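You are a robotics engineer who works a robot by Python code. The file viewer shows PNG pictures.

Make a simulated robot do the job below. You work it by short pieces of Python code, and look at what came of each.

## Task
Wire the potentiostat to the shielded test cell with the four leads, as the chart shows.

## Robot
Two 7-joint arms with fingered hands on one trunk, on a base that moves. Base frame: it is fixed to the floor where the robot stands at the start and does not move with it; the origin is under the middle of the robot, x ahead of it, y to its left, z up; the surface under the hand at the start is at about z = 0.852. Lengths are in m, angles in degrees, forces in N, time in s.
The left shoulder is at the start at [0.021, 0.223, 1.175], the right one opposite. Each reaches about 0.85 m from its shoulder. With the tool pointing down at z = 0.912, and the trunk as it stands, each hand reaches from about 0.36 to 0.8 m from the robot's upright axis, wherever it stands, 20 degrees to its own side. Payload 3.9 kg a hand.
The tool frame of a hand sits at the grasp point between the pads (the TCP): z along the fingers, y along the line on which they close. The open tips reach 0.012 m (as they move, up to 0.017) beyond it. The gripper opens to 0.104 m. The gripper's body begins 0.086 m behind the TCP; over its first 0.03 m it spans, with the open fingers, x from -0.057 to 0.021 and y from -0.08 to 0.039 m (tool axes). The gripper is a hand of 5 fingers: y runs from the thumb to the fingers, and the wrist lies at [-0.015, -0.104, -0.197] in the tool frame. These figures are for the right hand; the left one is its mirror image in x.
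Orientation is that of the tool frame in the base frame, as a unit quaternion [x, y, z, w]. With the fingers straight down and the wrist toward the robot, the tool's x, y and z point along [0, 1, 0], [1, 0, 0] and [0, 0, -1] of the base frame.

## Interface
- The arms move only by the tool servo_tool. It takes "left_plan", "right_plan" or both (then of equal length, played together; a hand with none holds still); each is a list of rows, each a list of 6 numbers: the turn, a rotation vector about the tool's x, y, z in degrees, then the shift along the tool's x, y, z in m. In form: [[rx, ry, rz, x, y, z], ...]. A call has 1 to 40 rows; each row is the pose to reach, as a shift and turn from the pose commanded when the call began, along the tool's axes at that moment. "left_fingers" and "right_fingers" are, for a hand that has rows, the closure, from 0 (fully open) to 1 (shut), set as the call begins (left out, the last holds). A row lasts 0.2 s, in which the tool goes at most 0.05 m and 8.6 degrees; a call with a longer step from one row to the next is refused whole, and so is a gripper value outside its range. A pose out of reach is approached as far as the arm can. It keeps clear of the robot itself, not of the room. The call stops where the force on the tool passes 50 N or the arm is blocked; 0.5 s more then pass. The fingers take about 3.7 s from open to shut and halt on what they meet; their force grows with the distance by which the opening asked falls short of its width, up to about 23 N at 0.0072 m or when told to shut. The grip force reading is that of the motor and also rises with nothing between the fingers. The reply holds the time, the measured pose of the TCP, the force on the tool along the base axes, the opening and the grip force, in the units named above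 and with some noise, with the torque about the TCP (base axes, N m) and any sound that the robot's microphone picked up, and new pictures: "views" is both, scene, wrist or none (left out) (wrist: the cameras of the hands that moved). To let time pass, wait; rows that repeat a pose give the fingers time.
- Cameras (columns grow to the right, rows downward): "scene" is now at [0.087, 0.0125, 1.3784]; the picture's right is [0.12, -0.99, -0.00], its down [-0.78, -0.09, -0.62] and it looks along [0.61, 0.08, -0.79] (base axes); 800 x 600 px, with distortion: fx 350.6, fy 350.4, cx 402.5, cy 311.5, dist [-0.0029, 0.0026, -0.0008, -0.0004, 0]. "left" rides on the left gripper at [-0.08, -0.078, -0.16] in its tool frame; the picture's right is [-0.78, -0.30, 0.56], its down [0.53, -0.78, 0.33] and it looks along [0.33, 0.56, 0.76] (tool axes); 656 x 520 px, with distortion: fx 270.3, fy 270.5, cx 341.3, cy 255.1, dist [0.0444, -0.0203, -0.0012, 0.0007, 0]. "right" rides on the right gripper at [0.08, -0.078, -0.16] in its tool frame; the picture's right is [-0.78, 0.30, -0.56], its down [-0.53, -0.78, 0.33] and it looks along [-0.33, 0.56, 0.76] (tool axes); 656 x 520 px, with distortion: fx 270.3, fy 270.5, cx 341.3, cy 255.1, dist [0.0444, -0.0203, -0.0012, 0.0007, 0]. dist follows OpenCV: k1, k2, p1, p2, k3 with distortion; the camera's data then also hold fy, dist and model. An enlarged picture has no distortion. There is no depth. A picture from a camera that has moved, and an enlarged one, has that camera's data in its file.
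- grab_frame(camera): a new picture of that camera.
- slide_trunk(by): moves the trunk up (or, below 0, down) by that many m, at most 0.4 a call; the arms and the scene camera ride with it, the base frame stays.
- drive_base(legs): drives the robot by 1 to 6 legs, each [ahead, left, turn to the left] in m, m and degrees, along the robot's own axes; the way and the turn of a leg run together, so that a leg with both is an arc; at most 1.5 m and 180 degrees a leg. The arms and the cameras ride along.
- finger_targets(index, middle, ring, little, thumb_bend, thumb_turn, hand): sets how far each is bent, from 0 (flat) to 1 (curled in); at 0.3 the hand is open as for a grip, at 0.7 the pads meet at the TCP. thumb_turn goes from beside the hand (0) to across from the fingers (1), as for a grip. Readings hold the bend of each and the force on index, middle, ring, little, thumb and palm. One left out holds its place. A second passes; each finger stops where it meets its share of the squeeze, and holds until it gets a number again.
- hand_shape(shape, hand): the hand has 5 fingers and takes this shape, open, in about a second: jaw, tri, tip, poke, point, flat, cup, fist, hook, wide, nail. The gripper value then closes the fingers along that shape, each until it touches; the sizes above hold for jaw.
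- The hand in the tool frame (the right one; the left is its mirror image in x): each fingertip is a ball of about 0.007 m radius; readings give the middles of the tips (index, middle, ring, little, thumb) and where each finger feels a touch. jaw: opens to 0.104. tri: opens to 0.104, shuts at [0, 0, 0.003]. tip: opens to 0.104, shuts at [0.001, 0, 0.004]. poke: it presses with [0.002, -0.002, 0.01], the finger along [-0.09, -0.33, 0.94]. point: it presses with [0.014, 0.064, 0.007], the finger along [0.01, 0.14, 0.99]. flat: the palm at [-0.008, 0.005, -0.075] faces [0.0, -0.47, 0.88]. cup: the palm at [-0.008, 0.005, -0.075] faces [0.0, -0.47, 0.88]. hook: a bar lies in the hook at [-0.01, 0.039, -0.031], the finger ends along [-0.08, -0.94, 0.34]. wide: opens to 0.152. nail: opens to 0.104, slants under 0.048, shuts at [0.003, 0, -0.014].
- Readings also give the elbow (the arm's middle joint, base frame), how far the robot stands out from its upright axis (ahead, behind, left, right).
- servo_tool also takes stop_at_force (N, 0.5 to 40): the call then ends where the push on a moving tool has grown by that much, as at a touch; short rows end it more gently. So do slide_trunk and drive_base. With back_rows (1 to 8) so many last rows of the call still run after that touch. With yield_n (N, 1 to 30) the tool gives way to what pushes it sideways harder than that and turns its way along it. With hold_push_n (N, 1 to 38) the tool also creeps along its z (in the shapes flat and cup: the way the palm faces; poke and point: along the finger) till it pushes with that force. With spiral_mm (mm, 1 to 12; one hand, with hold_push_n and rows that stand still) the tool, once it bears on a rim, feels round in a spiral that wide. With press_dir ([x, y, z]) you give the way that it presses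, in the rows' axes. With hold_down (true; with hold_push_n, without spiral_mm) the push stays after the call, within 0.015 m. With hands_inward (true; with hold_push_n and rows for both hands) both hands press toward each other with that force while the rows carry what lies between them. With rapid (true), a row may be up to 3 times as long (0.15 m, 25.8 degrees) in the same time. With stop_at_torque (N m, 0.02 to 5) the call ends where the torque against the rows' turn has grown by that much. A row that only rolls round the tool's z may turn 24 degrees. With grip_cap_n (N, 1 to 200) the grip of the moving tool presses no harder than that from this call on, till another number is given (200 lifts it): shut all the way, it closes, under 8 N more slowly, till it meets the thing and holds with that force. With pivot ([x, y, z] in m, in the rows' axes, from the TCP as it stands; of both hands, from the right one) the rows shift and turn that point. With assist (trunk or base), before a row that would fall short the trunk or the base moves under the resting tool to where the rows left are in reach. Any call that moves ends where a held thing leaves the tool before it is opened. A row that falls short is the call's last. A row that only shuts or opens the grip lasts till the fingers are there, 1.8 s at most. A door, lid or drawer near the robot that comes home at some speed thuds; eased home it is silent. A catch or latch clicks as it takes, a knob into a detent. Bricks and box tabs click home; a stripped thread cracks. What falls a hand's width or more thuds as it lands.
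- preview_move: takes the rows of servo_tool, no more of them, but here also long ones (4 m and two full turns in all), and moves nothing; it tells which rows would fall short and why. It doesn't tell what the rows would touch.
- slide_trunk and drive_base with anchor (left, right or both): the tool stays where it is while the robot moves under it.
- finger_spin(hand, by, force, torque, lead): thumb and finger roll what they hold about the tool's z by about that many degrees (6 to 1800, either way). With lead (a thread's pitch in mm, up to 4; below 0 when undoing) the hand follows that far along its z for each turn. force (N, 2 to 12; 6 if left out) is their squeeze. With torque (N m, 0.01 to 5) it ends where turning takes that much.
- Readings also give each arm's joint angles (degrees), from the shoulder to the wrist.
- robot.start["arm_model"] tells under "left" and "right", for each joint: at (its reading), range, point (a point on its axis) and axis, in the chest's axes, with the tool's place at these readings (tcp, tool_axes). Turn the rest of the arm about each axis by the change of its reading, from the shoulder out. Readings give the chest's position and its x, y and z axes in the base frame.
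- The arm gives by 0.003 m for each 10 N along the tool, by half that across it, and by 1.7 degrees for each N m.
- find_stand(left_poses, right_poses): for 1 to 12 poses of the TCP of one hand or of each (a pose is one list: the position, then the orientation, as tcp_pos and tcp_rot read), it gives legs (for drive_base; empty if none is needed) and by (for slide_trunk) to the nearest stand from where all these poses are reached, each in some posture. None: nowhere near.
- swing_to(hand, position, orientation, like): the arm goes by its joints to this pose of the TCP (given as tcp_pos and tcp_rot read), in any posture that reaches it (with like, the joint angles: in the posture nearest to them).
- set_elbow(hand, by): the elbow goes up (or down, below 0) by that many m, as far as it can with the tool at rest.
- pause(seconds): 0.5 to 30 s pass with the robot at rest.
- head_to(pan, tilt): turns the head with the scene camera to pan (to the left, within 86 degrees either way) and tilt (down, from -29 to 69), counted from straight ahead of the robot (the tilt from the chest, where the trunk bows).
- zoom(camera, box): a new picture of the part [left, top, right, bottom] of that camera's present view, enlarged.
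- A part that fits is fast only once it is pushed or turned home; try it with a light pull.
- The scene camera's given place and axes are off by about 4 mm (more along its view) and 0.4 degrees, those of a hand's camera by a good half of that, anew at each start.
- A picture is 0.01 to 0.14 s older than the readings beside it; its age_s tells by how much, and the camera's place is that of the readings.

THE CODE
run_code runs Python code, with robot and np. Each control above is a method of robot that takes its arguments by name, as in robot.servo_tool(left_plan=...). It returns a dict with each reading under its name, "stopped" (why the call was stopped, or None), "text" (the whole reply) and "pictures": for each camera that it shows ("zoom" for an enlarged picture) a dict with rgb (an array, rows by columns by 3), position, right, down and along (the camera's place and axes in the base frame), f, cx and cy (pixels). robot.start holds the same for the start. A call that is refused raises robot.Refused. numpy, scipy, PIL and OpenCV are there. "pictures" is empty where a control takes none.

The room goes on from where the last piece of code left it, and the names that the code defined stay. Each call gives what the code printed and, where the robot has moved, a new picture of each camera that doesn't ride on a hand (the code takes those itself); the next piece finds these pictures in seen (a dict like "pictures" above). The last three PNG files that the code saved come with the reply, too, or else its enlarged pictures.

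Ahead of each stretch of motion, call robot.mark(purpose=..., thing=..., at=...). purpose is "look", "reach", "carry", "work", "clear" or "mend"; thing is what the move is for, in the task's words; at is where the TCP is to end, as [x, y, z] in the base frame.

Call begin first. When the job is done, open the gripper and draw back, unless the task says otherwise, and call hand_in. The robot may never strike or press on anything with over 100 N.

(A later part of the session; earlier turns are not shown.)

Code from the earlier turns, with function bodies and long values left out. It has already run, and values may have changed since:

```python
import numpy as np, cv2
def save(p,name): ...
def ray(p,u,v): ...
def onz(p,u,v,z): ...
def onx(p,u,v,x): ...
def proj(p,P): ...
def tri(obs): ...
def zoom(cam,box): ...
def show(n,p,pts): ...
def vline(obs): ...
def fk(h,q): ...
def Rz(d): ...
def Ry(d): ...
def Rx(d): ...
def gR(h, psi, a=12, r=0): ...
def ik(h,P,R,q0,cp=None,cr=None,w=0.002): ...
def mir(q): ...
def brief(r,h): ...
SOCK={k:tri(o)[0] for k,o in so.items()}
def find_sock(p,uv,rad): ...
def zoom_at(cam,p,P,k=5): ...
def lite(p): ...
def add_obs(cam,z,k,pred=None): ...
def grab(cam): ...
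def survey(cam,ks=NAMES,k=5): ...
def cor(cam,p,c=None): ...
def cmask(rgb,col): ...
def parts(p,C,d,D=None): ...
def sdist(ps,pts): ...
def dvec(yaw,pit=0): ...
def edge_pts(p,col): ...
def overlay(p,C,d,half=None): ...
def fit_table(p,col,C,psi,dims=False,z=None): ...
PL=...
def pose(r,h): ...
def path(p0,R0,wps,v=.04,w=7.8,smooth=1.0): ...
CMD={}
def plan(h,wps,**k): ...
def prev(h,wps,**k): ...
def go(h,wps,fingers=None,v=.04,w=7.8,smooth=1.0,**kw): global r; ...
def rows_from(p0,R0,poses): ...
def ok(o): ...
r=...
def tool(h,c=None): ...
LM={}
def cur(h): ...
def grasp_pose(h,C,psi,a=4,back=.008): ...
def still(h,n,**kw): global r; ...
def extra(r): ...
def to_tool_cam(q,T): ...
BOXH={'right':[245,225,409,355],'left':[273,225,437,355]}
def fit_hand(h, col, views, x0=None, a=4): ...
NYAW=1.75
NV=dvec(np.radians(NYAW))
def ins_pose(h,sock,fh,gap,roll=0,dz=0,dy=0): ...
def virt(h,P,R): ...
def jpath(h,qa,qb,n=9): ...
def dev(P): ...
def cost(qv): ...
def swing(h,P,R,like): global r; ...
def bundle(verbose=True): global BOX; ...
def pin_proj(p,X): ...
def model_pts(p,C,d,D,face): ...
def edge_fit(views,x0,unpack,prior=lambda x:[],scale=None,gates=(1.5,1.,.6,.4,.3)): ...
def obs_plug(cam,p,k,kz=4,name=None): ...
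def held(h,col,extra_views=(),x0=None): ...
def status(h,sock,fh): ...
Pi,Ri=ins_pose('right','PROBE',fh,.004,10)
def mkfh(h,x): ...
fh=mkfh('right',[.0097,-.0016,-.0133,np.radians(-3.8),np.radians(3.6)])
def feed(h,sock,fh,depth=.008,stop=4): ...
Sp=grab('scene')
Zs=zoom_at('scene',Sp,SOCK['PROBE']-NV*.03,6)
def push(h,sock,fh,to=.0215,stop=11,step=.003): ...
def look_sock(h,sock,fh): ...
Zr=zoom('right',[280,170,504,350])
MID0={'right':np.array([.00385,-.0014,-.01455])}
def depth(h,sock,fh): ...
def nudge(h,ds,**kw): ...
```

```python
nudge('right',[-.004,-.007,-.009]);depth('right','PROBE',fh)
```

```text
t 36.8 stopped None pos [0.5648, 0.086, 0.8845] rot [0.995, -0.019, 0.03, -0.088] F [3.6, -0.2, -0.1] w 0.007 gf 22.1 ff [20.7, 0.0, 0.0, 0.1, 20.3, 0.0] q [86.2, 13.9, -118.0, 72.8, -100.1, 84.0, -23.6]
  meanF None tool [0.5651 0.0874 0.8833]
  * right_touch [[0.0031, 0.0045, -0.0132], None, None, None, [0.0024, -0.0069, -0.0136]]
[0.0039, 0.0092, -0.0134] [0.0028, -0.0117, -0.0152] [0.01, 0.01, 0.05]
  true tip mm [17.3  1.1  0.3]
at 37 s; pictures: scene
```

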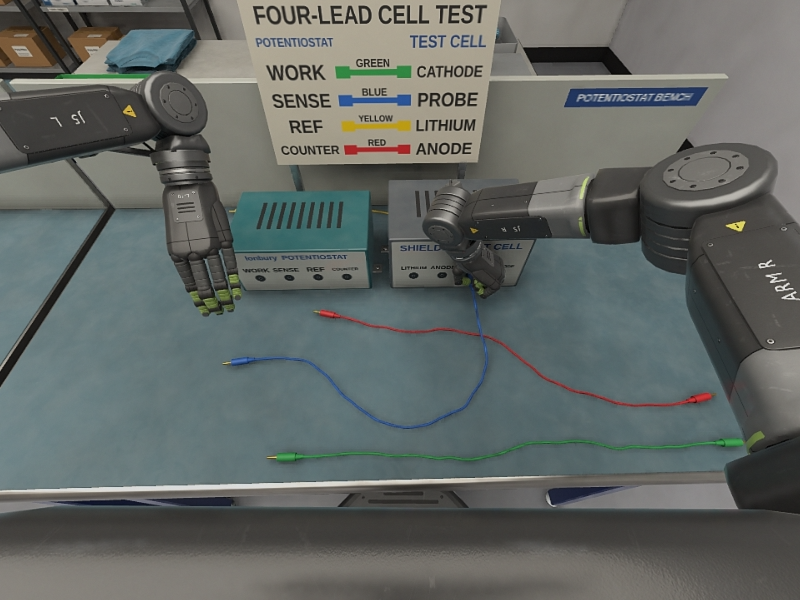

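```python
OPEN=.77;LEAN=5;BACK=.007
def grasp_pose(h,C,psi,a=LEAN,back=BACK,roll=0):
    R=gR(h,psi,a,roll);mid=np.array([.003 if h=='right' else -.003,-.001,-.0135])
    return C-dvec(np.radians(psi))*back-R@mid,R
def release(h,thing,wps,**k):
    robot.mark(purpose='clear',thing=thing,at=[float(a) for a in wps[-1][0]])
    still(h,1,fingers=OPEN)
    if r[h+'_grip_width']<.02:still(h,1)
    assert r[h+'_grip_width']>.019
    CMD[h]=None;p,R=tool(h)
    w=[(p-R[:,2]*.03-NV*.004,R)]+wps
    assert ok(prev(h,w,v=[.015]+[.04]*len(wps)))
    go(h,w,v=[.015]+[.04]*len(wps),**k)
Sp=grab('scene')
Pg,Rg=grasp_pose('right',LM['redR'],PL['redR'][1])
release('right','blue plug in PROBE',[((.49,.0,.96),gR('right',-22,5,5)),(Pg+[0,0,.06],Rg)])
Sp=grab('scene');Zs=cor('scene',zoom_at('scene',Sp,SOCK['PROBE']-NV*.03,6))
def seated(sock,p=None,cam='scene'):
    p=p or grab(cam);Z=cor(cam,zoom_at(cam,p,SOCK[sock]-NV*.02,6));C=SOCK[sock]-NV*.015
    u,v=proj(Z,C)[0];a=cv2.getRectSubPix(Z['rgb'],(200,200),(float(round(u))+.5,float(round(v))+.5))
    return cv2.resize(np.hstack([a,overlay(Z,C,NV,100)]),None,fx=3,fy=3,interpolation=cv2.INTER_CUBIC)
save(seated('PROBE'),'zs.png')
```

```text
t 38.8 stopped None pos [0.5638, 0.0856, 0.8821] rot [0.996, -0.019, 0.028, -0.088] F [-0.1, 0.0, -0.3] w 0.0243 gf 0.1 ff [0.0, 0.0, 0.0, 0.0, 0.0, 0.0] q [86.1, 13.8, -118.0, 72.6, -100.1, 84.0, -23.7]
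  meanF [0.79, 0.02, 0.3] tool [0.5651 0.0861 0.8835]
16 rows: every row is in reach
right fingertips at the last pose, as now bent (base frame): [[0.312, -0.308, 0.917], [0.332, -0.288, 0.949], [0.331, -0.271, 0.956], [0.329, -0.259, 0.962], [0.351, -0.299, 0.918]]
t 43.1 stopped None pos [0.3326, -0.3018, 0.9025] rot [0.786, -0.617, 0.034, 0.025] F [-0.3, 0.0, -0.7] w 0.0243 gf 0.0 ff [0.0, 0.0, 0.0, 0.0, 0.0, 0.1] q [91.9, 72.2, -124.5, 91.0, -90.8, 94.4, 6.9]
  err mm [-1.4  0.6 -2.3] deg [ 0.2  -0.11  0.22]
at 43 s; pictures: scene, zs.png
```

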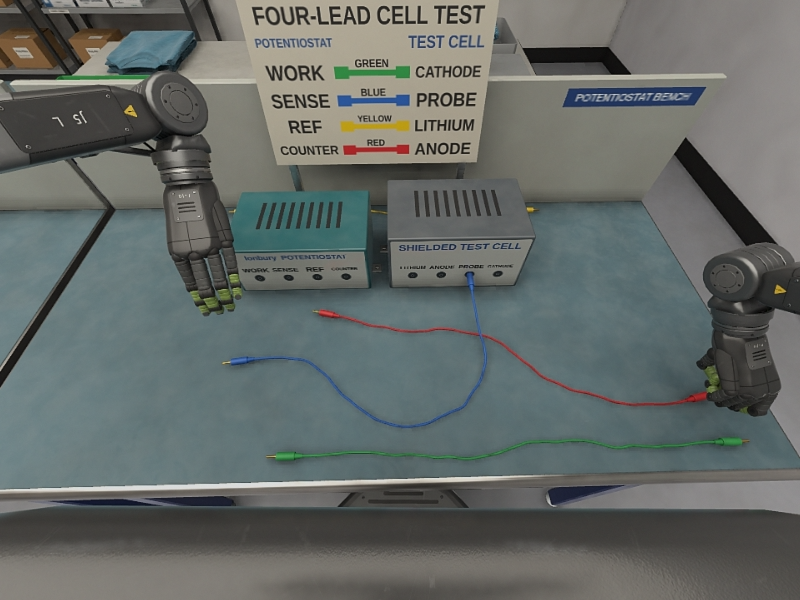

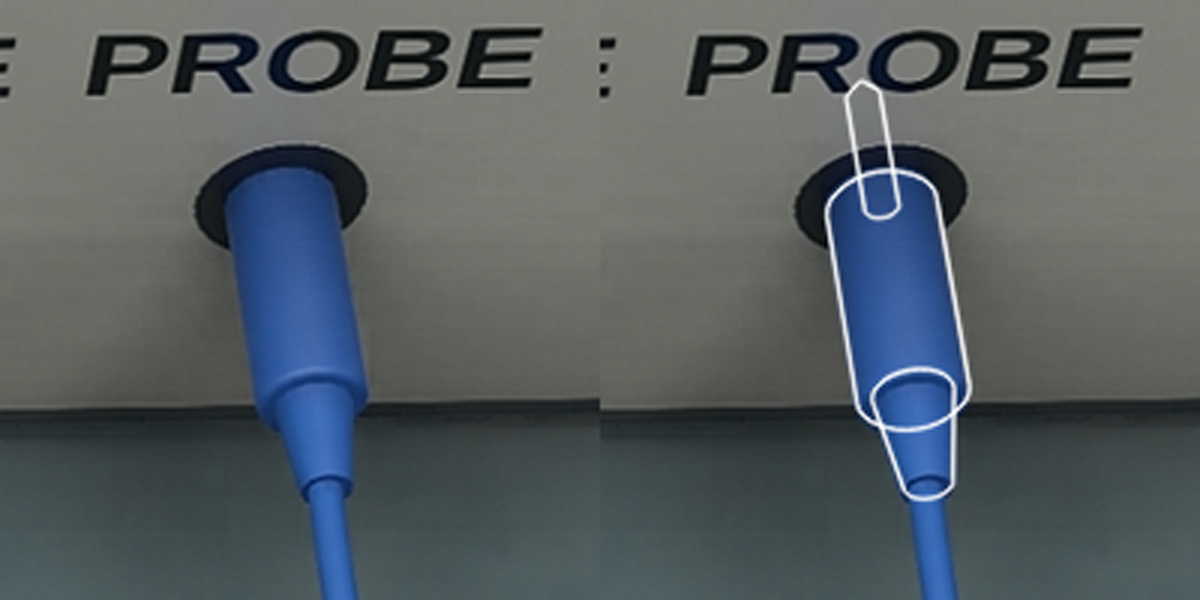

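```python
def pick(h,k,thing,lm=None):
    p=grab(h);C,psi,im=obs_plug(h,p,k,4,lm);PL[k]=(C,psi);save(im,'pk.png')
    P,Rg=grasp_pose(h,C,psi);P[2]=.8472
    robot.mark(purpose='reach',thing=thing,at=[float(a) for a in P])
    CMD[h]=None;assert np.linalg.norm((tool(h)[0]-P)[:2])<.012
    go(h,[(P+[0,0,.022],Rg),(P,Rg)],v=[.025,.012],smooth=.7)
    p,R=tool(h);dv=P-p;dv[2]=.8448-p[2]
    still(h,0,rows=rows_from(p,R,[(p+dv,R)]*3),hold_push_n=3)
    if r[h+'_wrist_force'][2]<1.2 and max(r[h+'_finger forces'])<1:still(h,3,hold_push_n=3)
    assert tool(h)[0][2]<.8468
    still(h,2,fingers=1,hold_push_n=3,grip_cap_n=5)
    print(r[h+'_fingertips']);save(zoom(h,BOXH[h]),'zr.png')
def lift(h,col,thing,sock):
    p,R=tool(h);robot.mark(purpose='carry',thing=thing,at=[float(a) for a in SOCK[sock]-NV*.046-[0,0,.014]])
    go(h,[(p+[0,0,.03],R)],v=.008,smooth=.5,grip_cap_n=22)
    fh=held(h,col);MID0[h]=np.array(r[h+'_fingertips'])[[0,4]].mean(0);return fh
C_,psi_,im=obs_plug('scene',Sp,'blueL',6,'blueL2');PL['blueL']=(C_,psi_)
Pg,Rg=grasp_pose('left',C_,psi_);wps=[(Pg+[0,0,.06],Rg)]
assert ok(prev('left',wps,v=.016))
robot.mark(purpose='reach',thing='blue lead, left plug',at=[float(a) for a in Pg])
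r=robot.hand_shape(shape='nail',hand='left')
go('left',wps,v=.016,fingers=OPEN);print(r['left_fingertips'])
if r['left_grip_width']<.03:pick('left','blueL','blue lead, left plug','blueL2')
```

```text
scene blueL [0.403  0.5377 0.8585] 99.8 0.24
12 rows: every row is in reach
left fingertips at the last pose, as now bent (base frame): [[0.346, 0.525, 0.902], [0.348, 0.508, 0.899], [0.349, 0.491, 0.902], [0.355, 0.475, 0.919], [0.462, 0.539, 0.902]]
t 47.5 stopped None pos [0.4023, 0.5276, 0.905] rot [0.764, -0.644, -0.034, -0.029] F [-0.3, -0.2, 1.0] w 0.0237 gf 0.1 ff [0.1, 0.1, 0.0, 0.0, 0.0, 0.1] q [89.4, 45.7, -120.7, 86.5, -63.8, 88.0, 44.5]
  err mm [-1.3 -1.3  0.2] deg [ 0.12 -0.01 -0.07]
[[-0.0023, 0.0184, -0.014], [0.0085, -0.0039, -0.0473], [0.0248, -0.0071, -0.0552], [0.0371, -0.0083, -0.0614], [-0.0016, -0.0199, -0.015]]
left blueL [0.4031 0.5375 0.8585] 99.7 0.22
t 48.9 stopped None pos [0.4042, 0.5296, 0.8474] rot [0.765, -0.643, -0.035, -0.028] F [-0.1, -0.1, 0.3] w 0.0237 gf 0.1 ff [0.0, 0.0, 0.0, 0.0, 0.0, 0.0] q [82.0, 42.0, -120.9, 79.3, -65.5, 83.5, 41.0]
  err mm [0.6 1.  0.2] deg [0.11 0.15 0.19]
t 49.8 stopped None pos [0.405, 0.5267, 0.8436] rot [0.764, -0.643, -0.034, -0.03] F [0.7, 0.7, 2.7] w 0.0242 gf 0.0 ff [1.0, 0.1, 0.0, 0.0, 2.4, 0.0] q [81.6, 41.8, -120.9, 79.3, -65.7, 83.0, 41.1]
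  meanF [0.44, 0.1, 2.42] tool [0.4028 0.5282 0.8443]
  * left_touch [[-0.0032, 0.0176, -0.0067], None, None, None, [0.0014, -0.0215, -0.0073]]
t 51.5 stopped None pos [0.4048, 0.5268, 0.8431] rot [0.764, -0.643, -0.035, -0.029] F [0.2, 0.0, 3.2] w 0.0096 gf 4.9 ff [5.0, 0.1, 0.0, 0.0, 5.1, 0.1] q [81.6, 41.7, -120.9, 79.2, -65.6, 83.1, 41.1]
  meanF [-0.01, -0.23, 2.0] tool [0.4026 0.5283 0.8439]
  * left_touch [[-0.0046, 0.0071, -0.013], None, None, None, [-0.0026, -0.0072, -0.0133]]
[[-0.0023, 0.01, -0.014], [0.0085, -0.004, -0.0534], [0.0249, -0.0088, -0.0611], [0.0361, -0.0085, -0.0673], [-0.0029, -0.0131, -0.0157]]
at 52 s; pictures: scene, pk.png, zr.png
```

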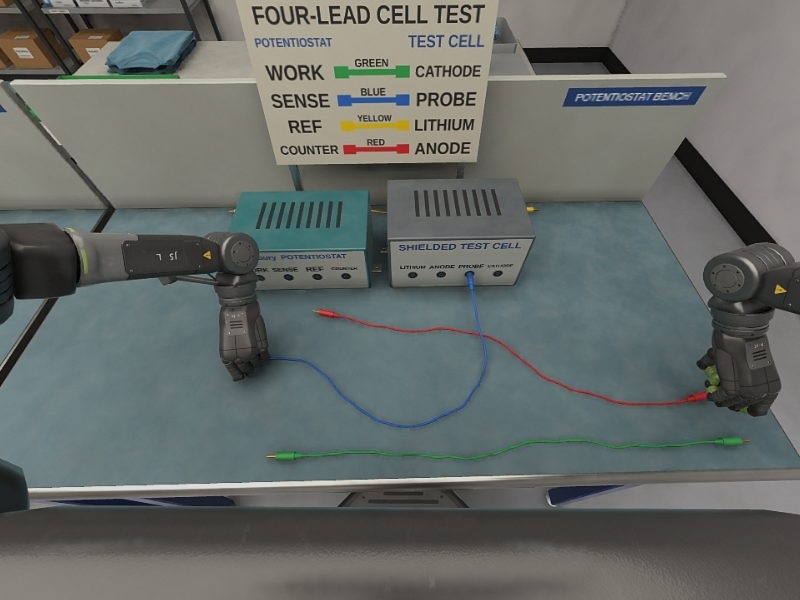

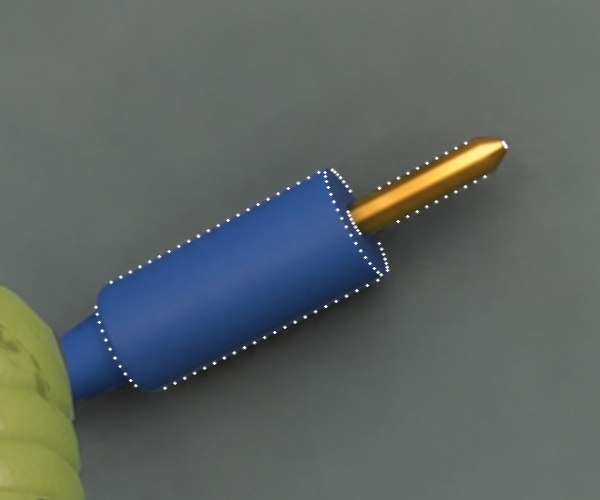

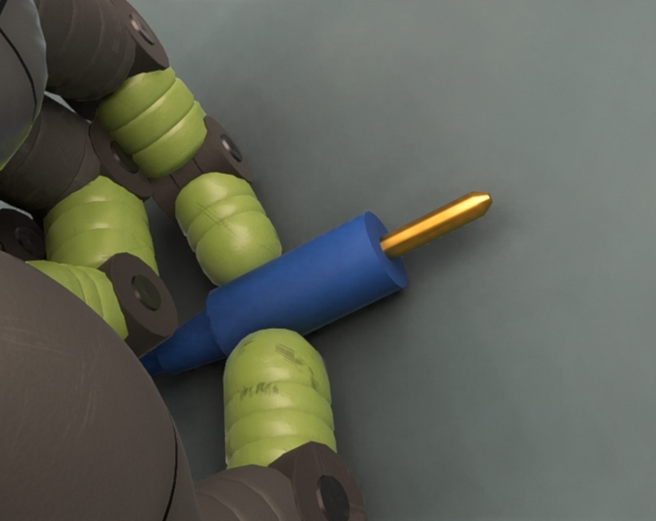

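```python
bundle()
fh=lift('left','blue','blue lead, plug to SENSE','SENSE')
print(r['left_fingertips'],r.get('left_touch'))
```

```text
n 64 rms 0.54 max 1.64 plug z 0.8585
scene [-3.0688  1.8325 -2.4927] [-0.2608 -0.1021 -0.1894]
left [1.9958 0.5737 4.6904] [ 0.1711 -0.2246  0.1138]
right [ 0.8738  2.0085 -4.408 ] [-0.0776 -0.0732 -0.0893]
[[0.5789 0.4364 0.8963 0.0301 0.0602]
 [0.5884 0.1156 0.8966 0.0303 0.0601]] 
sd [0.291  0.2432 0.4415 1.2036 0.0726 0.3682 0.2675 0.5365 1.5347 0.0853 0.2972]
t 52.9 stopped None pos [0.4015, 0.5278, 0.874] rot [0.764, -0.643, -0.035, -0.03] F [0.0, -0.4, -0.1] w 0.0066 gf 21.7 ff [19.0, 0.1, 0.1, 0.0, 18.0, 0.0] q [85.2, 44.2, -120.3, 83.5, -65.3, 85.6, 43.2]
  err mm [-1.1 -0.5  0.1] deg [ 0.04 -0.12  0.16]
in hand: C [-10.4  -1.3 -10.8] yaw -3.9 pitch 10.6 tip [-42.7  -3.5  -4.7] res 0.11 [1059]
HELD C [-10.9  -2.4 -12.8] yaw -5.8 pitch 6.5 tip [-43.5  -5.6  -9.1] res px 0.27 sd [0.1 0.1 0.3] [0.3 0.5] mid [ -3.05  -1.3  -15.05]
[[-0.0042, 0.0093, -0.0139], [0.0089, -0.0032, -0.0579], [0.0256, -0.0051, -0.0652], [0.0369, -0.0063, -0.0692], [-0.0019, -0.0119, -0.0162]] [[-0.0038, 0.0055, -0.0141], None, None, None, [-0.0024, -0.0072, -0.014]]
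at 53 s; pictures: scene, o.png
```

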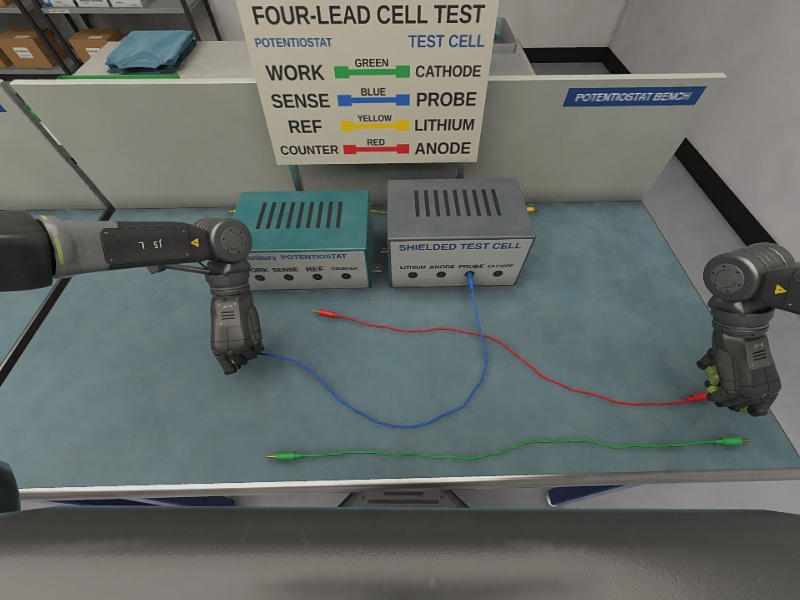

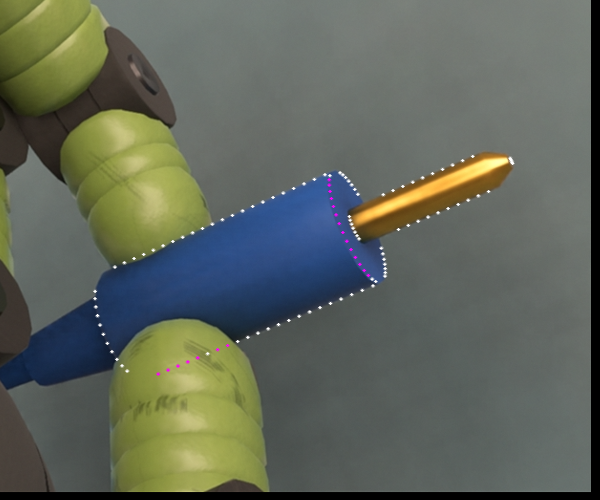

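```python
def carry(h,col,sock,fh,via,roll=8,gap=.03,v=.035):
    Pi,Ri=ins_pose(h,sock,fh,gap,roll);wps=via+[(Pi,Ri)]
    assert ok(prev(h,wps,v=v));go(h,wps,v=v)
    fh=held(h,col,x0=fh[0]);MID0[h]=np.array(r[h+'_fingertips'])[[0,4]].mean(0);status(h,sock,fh);look_sock(h,sock,fh);return fh
fh=carry('left','blue','SENSE',fh,[((.44,.505,.90),gR('left',55,5,3)),((.475,.475,.893),gR('left',15,6,7))])
```

```text
14 rows: every row is in reach
left fingertips at the last pose, as now bent (base frame): [[0.507, 0.474, 0.895], [0.491, 0.466, 0.939], [0.475, 0.463, 0.945], [0.462, 0.461, 0.949], [0.508, 0.454, 0.9]]
t 56.2 stopped None pos [0.5048, 0.4629, 0.8824] rot [-0.072, 0.993, -0.071, 0.053] F [-0.7, 0.4, -0.8] w 0.0067 gf 22.1 ff [18.6, 0.0, 0.0, 0.1, 17.8, 0.0] q [92.0, 30.3, -126.6, 93.7, -104.1, 80.4, -11.7]
  err mm [-0.7 -0.8  0.2] deg [-0.29  0.14  0.32]
HELD C [-11.9  -2.  -13.3] yaw -5.7 pitch 6.7 tip [-44.5  -5.2  -9.4] res px 0.91 sd [0.2 0.2 0.4] [0.3 0.5] mid [ -4.15  -1.7  -14.7 ]
TIP in -28.5  left 1.0  up 0.7 mm; yaw 0.1 pitch -0.4
at 56 s; pictures: scene, o.png, zs.png
```

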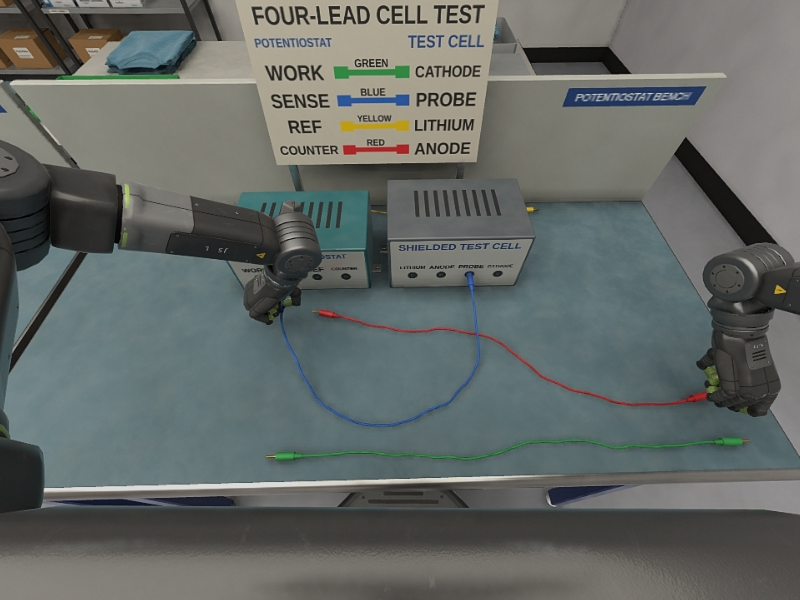

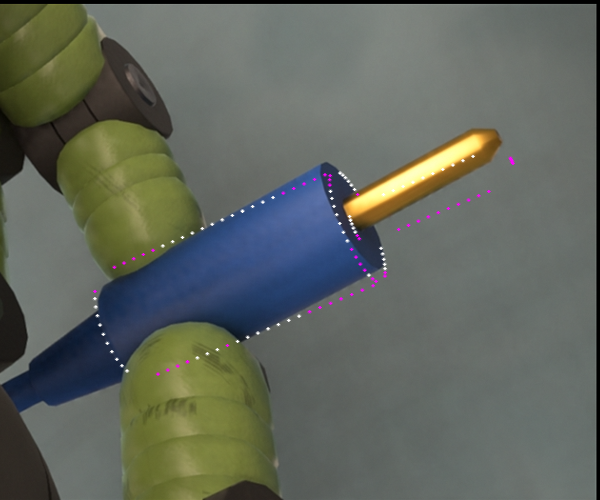

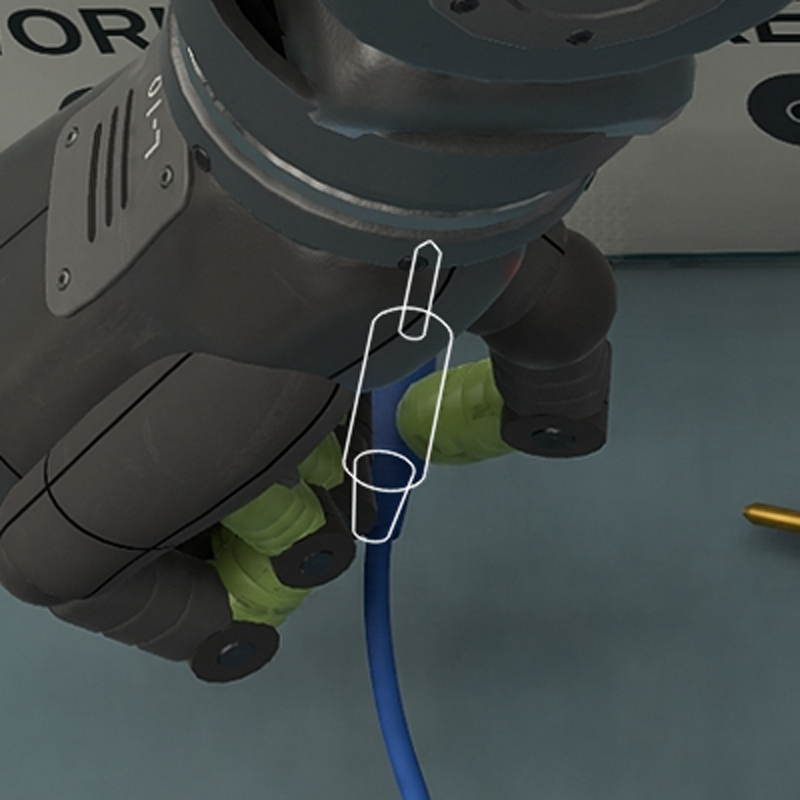

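```python
def carry(h,col,sock,fh,via,roll=8,gap=.03,v=.035):
    Pi,Ri=ins_pose(h,sock,fh,gap,roll);wps=via+[(Pi,Ri)]
    assert ok(prev(h,wps,v=v));go(h,wps,v=v)
    fh=held(h,col);MID0[h]=np.array(r[h+'_fingertips'])[[0,4]].mean(0);status(h,sock,fh);look_sock(h,sock,fh);return fh
fh=held('left','blue');status('left','SENSE',fh);look_sock('left','SENSE',fh);print(r['left_fingertips'],r.get('left_touch'))
```

```text
in hand: C [-10.8  -0.8 -10.9] yaw 3.9 pitch 13.8 tip [-42.8   1.4  -3.1] res 0.18 [1095]
HELD C [-11.9  -1.9 -13.1] yaw -1.0 pitch 4.6 tip [-44.8  -2.5 -10.4] res px 0.28 sd [0.1 0.2 0.3] [0.2 0.3] mid [ -4.15  -1.7  -14.7 ]
TIP in -28.7  left 3.9  up 1.3 mm; yaw 5.1 pitch 1.0
[[-0.0042, 0.0093, -0.0139], [0.0089, -0.0032, -0.0579], [0.0256, -0.0051, -0.0652], [0.0369, -0.0063, -0.0692], [-0.0041, -0.0127, -0.0155]] [[-0.004, 0.0043, -0.0141], None, None, None, [-0.0043, -0.0064, -0.0138]]
at 56 s; pictures: o.png, zs.png
```

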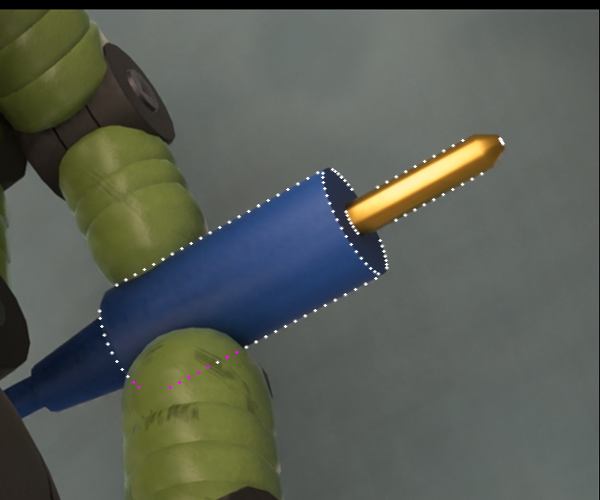

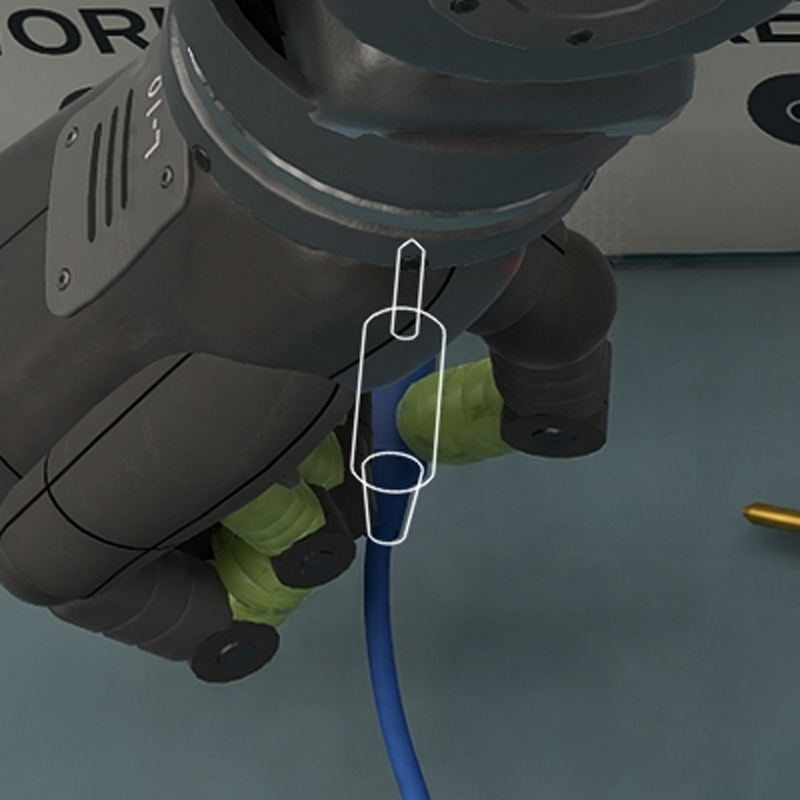

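```python
BIAS={'left':np.array([0,.0008,-.0003,0,0]),'right':np.array([0,-.0002,0,0,0])}
def insert1(h,sock,fh,col,roll=8):
    Pi,Ri=ins_pose(h,sock,fh,.004,roll);CMD[h]=None
    robot.mark(purpose='work',thing=col+' plug into '+sock,at=[float(a) for a in Pi+NV*.022])
    go(h,[(Pi,Ri)],v=.011,smooth=.6)
    depth(h,sock,fh);feed(h,sock,fh);dp=depth(h,sock,fh);print(r[h+'_fingertips'][0],r[h+'_fingertips'][4]);look_sock(h,sock,fh);return dp
fhb=mkfh('left',fh[0]+BIAS['left'])
dp=insert1('left','SENSE',fhb,'blue')
```

```text
t 57.3 stopped None pos [0.5302, 0.4613, 0.8814] rot [-0.027, 0.996, -0.071, 0.041] F [0.4, 0.2, -0.3] w 0.0067 gf 22.2 ff [18.6, 0.0, 0.0, 0.1, 17.8, 0.1] q [89.4, 29.4, -123.4, 87.9, -106.2, 80.6, -20.5]
  err mm [-0.  -2.7 -0.6] deg [-0.22 -0.05  0.01]
  true tip mm [-2.4 -1.5 -0.8]
TIP in -2.4  left -1.5  up -0.8 mm; yaw 0.0 pitch 0.2
t 58.8 stopped None pos [0.5397, 0.4646, 0.8839] rot [-0.027, 0.996, -0.071, 0.041] F [-3.1, -0.3, -0.8] w 0.0067 gf 21.8 ff [18.8, 0.0, 0.1, 0.0, 18.3, 0.1] q [89.3, 28.9, -123.1, 85.8, -105.7, 80.4, -22.1]
  meanF None tool [0.5399 0.4638 0.8831]
  * left_touch [[-0.0038, 0.0046, -0.0134], None, None, None, [-0.0042, -0.0071, -0.014]]
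TIP in 5.6  left -0.3  up 1.2 mm; yaw 0.1 pitch 0.2
  true tip mm [ 5.6 -0.3  1.2]
[-0.0042, 0.0093, -0.0139] [-0.0041, -0.0127, -0.0155]
at 59 s; pictures: scene, zs.png
```

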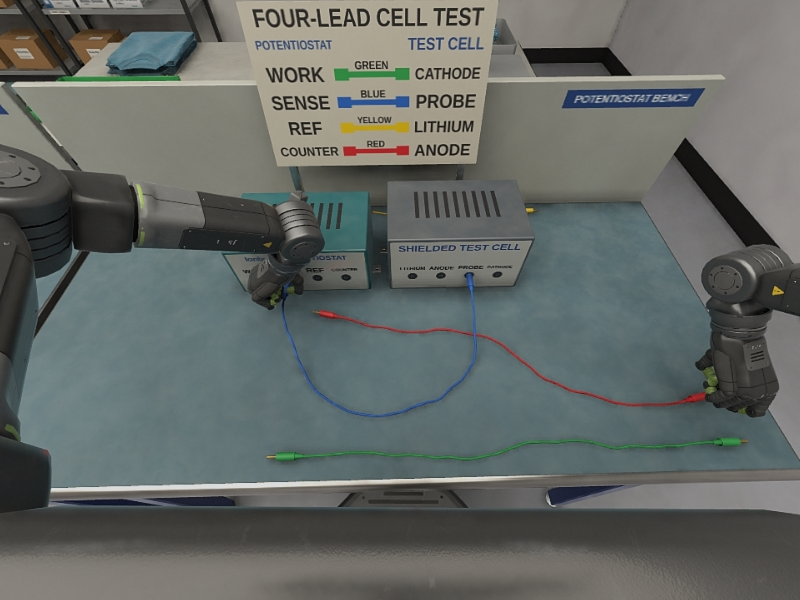

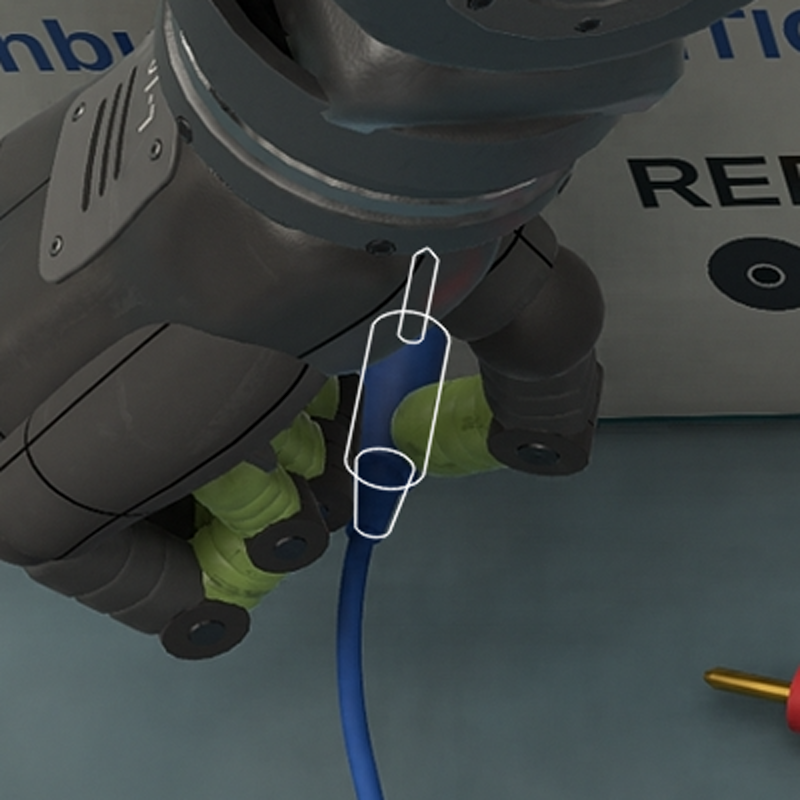

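```python
def home(h,sock,fh):
    L=.0248-depth(h,sock,fh);n=int(np.ceil(L/.003))
    nudge(h,[L*(i+1)/n for i in range(n)],stop_at_force=18);dp=depth(h,sock,fh);snap='snap' in str(r.get('heard'))
    if not snap and not r['stopped'] and r[h+'_wrist_force'][0]>-18:
        nudge(h,[.0015,.003],stop_at_force=7);dp=depth(h,sock,fh);snap='snap' in str(r.get('heard'))
    if not snap:look_sock(h,sock,fh);print('NO SNAP');return False
    b=(max(-r[h+'_wrist_force'][0],0)+3.3)/2000
    nudge(h,[-b*.45,-b*.8,-b]);dp=depth(h,sock,fh);look_sock(h,sock,fh)
    good=dp>.016 and r[h+'_wrist_force'][0]>1 and not r.get('heard');print('HOLDS',good);return good
good=home('left','SENSE',fhb)
```

```text
true tip mm [ 5.6 -0.3  1.2]
t 60.6 stopped None pos [0.5539, 0.4647, 0.8826] rot [-0.03, 0.996, -0.072, 0.041] F [-13.4, -1.2, 1.3] w 0.0067 gf 22.1 ff [19.8, 0.0, 0.0, 0.0, 20.4, 0.0] q [88.6, 27.4, -122.5, 81.1, -104.8, 80.0, -25.2]
  meanF None tool [0.5545 0.4658 0.8833]
  * left_touch [[-0.0032, 0.0045, -0.0131], None, None, None, [-0.0009, -0.0072, -0.0147]]
  * heard snap
[-0.0042, 0.0093, -0.0139] [-0.001, -0.012, -0.0159] [0.04, -0.2, 0.08]
  true tip mm [18.8  1.7  1.3]
t 61.8 stopped None pos [0.5513, 0.4645, 0.8829] rot [-0.029, 0.996, -0.072, 0.043] F [1.0, -0.7, -0.1] w 0.0067 gf 22.5 ff [20.5, 0.0, 0.0, 0.0, 19.5, 0.0] q [88.8, 27.9, -122.6, 82.6, -105.2, 80.1, -24.2]
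  meanF None tool [0.5518 0.4645 0.8829]
  * left_touch [[-0.0032, 0.0052, -0.0132], None, None, None, [-0.0033, -0.0066, -0.0135]]
[-0.0042, 0.0093, -0.0139] [-0.0032, -0.012, -0.0159] [0.03, -0.01, 0.01]
  true tip mm [17.1  0.5  1.1]
HOLDS False
at 62 s; pictures: scene, zs.png
```

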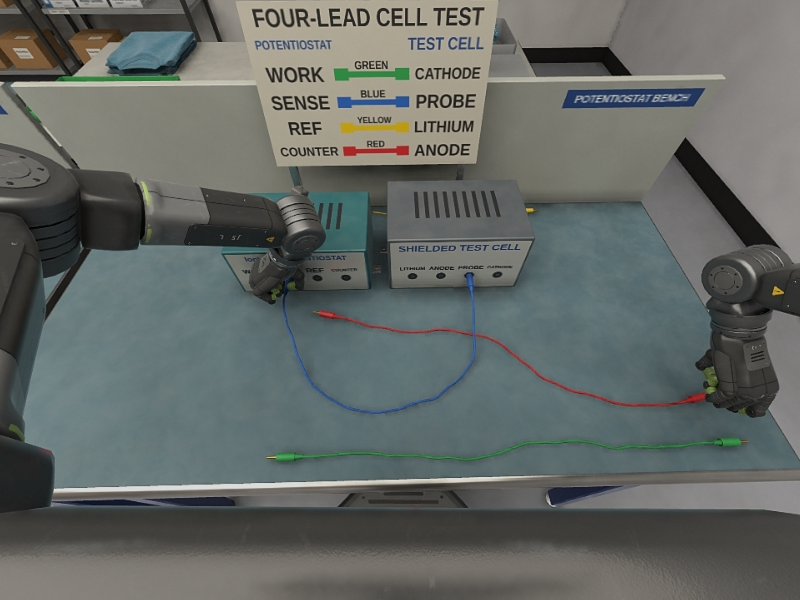

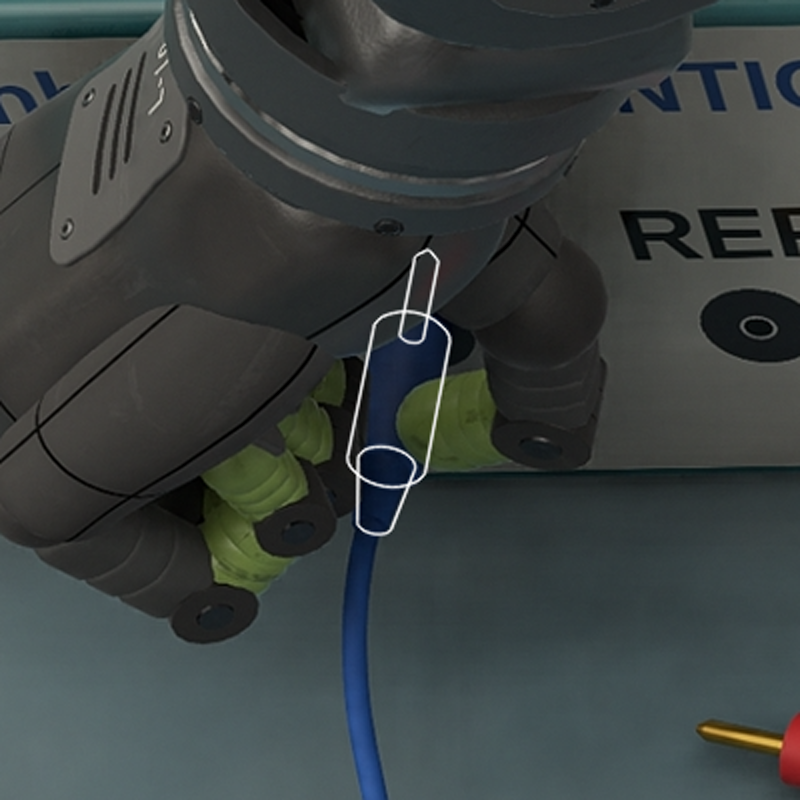

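```python
nudge('left',[-.0011]);depth('left','SENSE',fhb)
# rough sphere model of the hand (right hand's tool frame)
ax=np.array([0,.602,.799]);Wp=np.array([-.015,-.104,-.197])
HS=[(*(Wp+ax*s_),.033) for s_ in np.linspace(.03,.105,9)]+[(*Wp,.048),(.08,-.078,-.16,.026),
 (.002,-.046,-.03,.011),(.002,-.045,-.055,.013),(.0,-.035,-.08,.021),(.006,.037,-.024,.009),(.01,.052,-.042,.01),(.012,.028,-.075,.012),
 (-.008,.033,-.028,.01),(-.028,.03,-.03,.01),(-.047,.028,-.04,.01),(-.046,.025,-.08,.013),(-.04,-.01,-.1,.018)]
HS=np.array(HS);Rn=Rz(NYAW)
def boxes():
    a=Rn.T@BOX[0,:3];b=Rn.T@BOX[1,:3]
    w=(Rn.T@np.array([.8765,-.1,0]))[0]
    return {'pot':([a[0],a[1]-.141,.8],[a[0]+.182,a[1]+.141,.973]),'cell':([b[0],b[1]-.141,.8],[b[0]+.182,b[1]+.141,1.002]),'wall':([w,-.45,.8],[w+.03,1.5,1.152]),'chart':([.8,.04,1.02],[.82,.475,1.36])}
def clear(h,poses):
    S=HS[:,:3]*[1 if h=='right' else -1,1,1];best={}
    for j,(P,R) in enumerate(poses):
        X=(S@R.T+P)@Rn
        for k,(lo,hi) in boxes().items():
            dd=np.linalg.norm(np.maximum(np.maximum(lo-X,X-hi),0),axis=1)-HS[:,3]
            if k not in best or dd.min()*1000<best[k][0]:best[k]=(round(float(dd.min()*1000),1),int(dd.argmin()),j)
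    return {k:v for k,v in best.items() if v[0]<40}
Sp=grab('scene');C_,psi_,im=obs_plug('scene',Sp,'redL',6);PL['redL']=(C_,psi_)
print('now',clear('left',[tool('left')]))
for dps in(0,-10,-15,-20):
    for ro in(0,4,7):print(dps,ro,clear('left',[grasp_pose('left',C_,psi_+dps,roll=ro)]))
```

```text
t 62.2 stopped None pos [0.5509, 0.4645, 0.883] rot [-0.029, 0.996, -0.072, 0.043] F [4.6, -1.2, -0.4] w 0.0067 gf 22.1 ff [20.5, 0.0, 0.1, 0.0, 19.4, 0.0] q [88.9, 28.0, -122.6, 82.9, -105.3, 80.2, -24.0]
  meanF None tool [0.5514 0.4645 0.883 ]
  * left_touch [[-0.0038, 0.0049, -0.0124], None, None, None, [-0.0029, -0.0069, -0.014]]
[-0.0042, 0.0093, -0.0139] [-0.0032, -0.012, -0.0159] [0.0, 0.01, 0.01]
  true tip mm [16.7  0.4  1.2]
scene redL [0.5125 0.384  0.8585] 76.7 0.28
now {'pot': (9.5, 16, 0)}
0 0 {'pot': (-11.5, 4, 0), 'cell': (25.7, 9, 0)}
0 4 {'pot': (-2.0, 4, 0), 'cell': (32.1, 9, 0)}
0 7 {'pot': (5.1, 4, 0), 'cell': (36.8, 9, 0)}
-10 0 {'pot': (-3.2, 4, 0), 'cell': (13.7, 9, 0)}
-10 4 {'pot': (5.9, 4, 0), 'cell': (22.3, 9, 0)}
-10 7 {'pot': (12.7, 4, 0), 'cell': (29.3, 9, 0)}
-15 0 {'pot': (1.3, 3, 0), 'cell': (8.9, 9, 0)}
-15 4 {'pot': (10.4, 4, 0), 'cell': (18.9, 9, 0)}
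-15 7 {'pot': (17.0, 4, 0), 'cell': (27.2, 9, 0)}
-20 0 {'pot': (6.2, 3, 0), 'cell': (5.2, 9, 0)}
-20 4 {'pot': (15.2, 3, 0), 'cell': (17.1, 9, 0)}
-20 7 {'pot': (20.4, 10, 0), 'cell': (26.5, 9, 0)}
at 62 s; pictures: scene, 287_zoom.png
```

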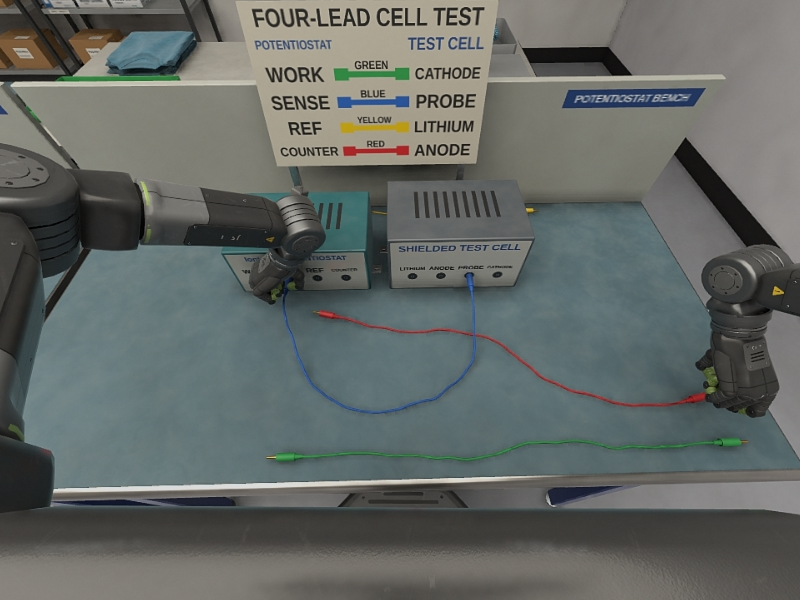

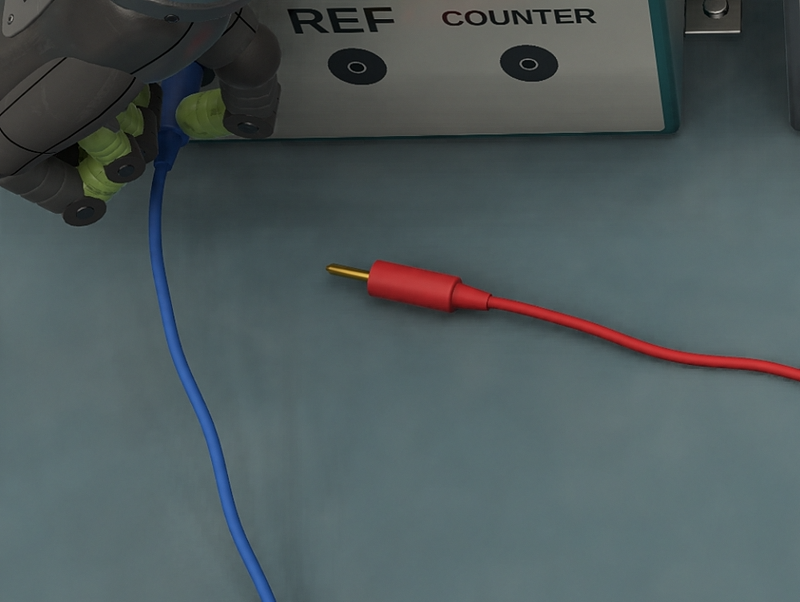

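```python
def pclear(h,wps,**k):
    c=clear(h,path(*cur(h),wps,**k));print('clearance',c);return min([v[0] for v in c.values()]+[99])
def release(h,thing,wps,**k):
    CMD[h]=None;p,R=tool(h);vv=[.015]+[.04]*len(wps)
    w=[(p-R[:,2]*.03-NV*.004,R)]+wps
    assert ok(prev(h,w,v=vv)) and pclear(h,w,v=vv)>3
    robot.mark(purpose='clear',thing=thing,at=[float(a) for a in wps[-1][0]])
    still(h,1,fingers=OPEN)
    if r[h+'_grip_width']<.02:still(h,1)
    assert r[h+'_grip_width']>.019
    CMD[h]=None;go(h,w,v=vv,**k)
def pick(h,k,thing,lm=None,dpsi=0,roll=0,zc=.8445):
    p=grab(h);C,psi,im=obs_plug(h,p,k,4,lm);PL[k]=(C,psi);save(im,'pk.png')
    P,Rg=grasp_pose(h,C-dvec(np.radians(psi))*BACK,psi+dpsi,back=0,roll=roll);P[2]=zc+.0025
    robot.mark(purpose='reach',thing=thing,at=[float(a) for a in P])
    CMD[h]=None;assert np.linalg.norm((tool(h)[0]-P)[:2])<.025
    go(h,[(P+[0,0,.022],Rg),(P,Rg)],v=[.025,.012],smooth=.7)
    assert np.linalg.norm(r[h+'_wrist_force'])<6
    p,R=tool(h);dv=P-p;dv[2]=zc-p[2]
    still(h,0,rows=rows_from(p,R,[(p+dv,R)]*3),hold_push_n=3)
    if r[h+'_wrist_force'][2]<1.2 and max(r[h+'_finger forces'])<1:still(h,3,hold_push_n=3)
    assert tool(h)[0][2]<zc+.002
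    still(h,2,fingers=1,hold_push_n=3,grip_cap_n=5)
    print(r[h+'_fingertips']);save(zoom(h,BOXH[h]),'zr.png')
BACK=.0062
Pg,Rg=grasp_pose('left',C_,psi_-15,roll=4)
release('left','blue plug in SENSE',[((.505,.425,.925),gR('left',25,5,6)),(Pg+[0,0,.06],Rg)])
save(seated('SENSE'),'zs.png');Lp=grab('left');save(Lp,'l.png');save(obs_plug('left',Lp,'redL',4)[2],'pk.png')
```

```text
12 rows: every row is in reach
left fingertips at the last pose, as now bent (base frame): [[0.5, 0.384, 0.918], [0.5, 0.365, 0.961], [0.493, 0.349, 0.967], [0.488, 0.338, 0.971], [0.517, 0.373, 0.921]]
clearance {'pot': (10.3, 16, 0)}
t 65.2 stopped None pos [0.5527, 0.4632, 0.8841] rot [-0.029, 0.996, -0.072, 0.043] F [-0.3, 0.4, 0.0] w 0.0244 gf 0.1 ff [0.1, 0.1, 0.1, 0.0, 0.0, 0.0] q [88.8, 27.7, -122.5, 82.3, -105.1, 80.2, -24.4]
  meanF [0.21, -0.28, 0.18] tool [0.5538 0.4638 0.8843]
t 67.9 stopped None pos [0.505, 0.3775, 0.9034] rot [-0.511, 0.858, -0.003, 0.056] F [0.1, 0.4, 0.4] w 0.0244 gf 0.1 ff [0.0, 0.0, 0.0, 0.0, 0.1, 0.0] q [83.0, 14.5, -111.3, 65.2, -78.3, 98.8, 23.3]
  err mm [-3.3  1.2 -1.4] deg [ 0.51  0.21 -0.27]
left redL [0.5135 0.3836 0.8585] 76.9 0.43
at 68 s; pictures: scene, zs.png, l.png, pk.png
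```

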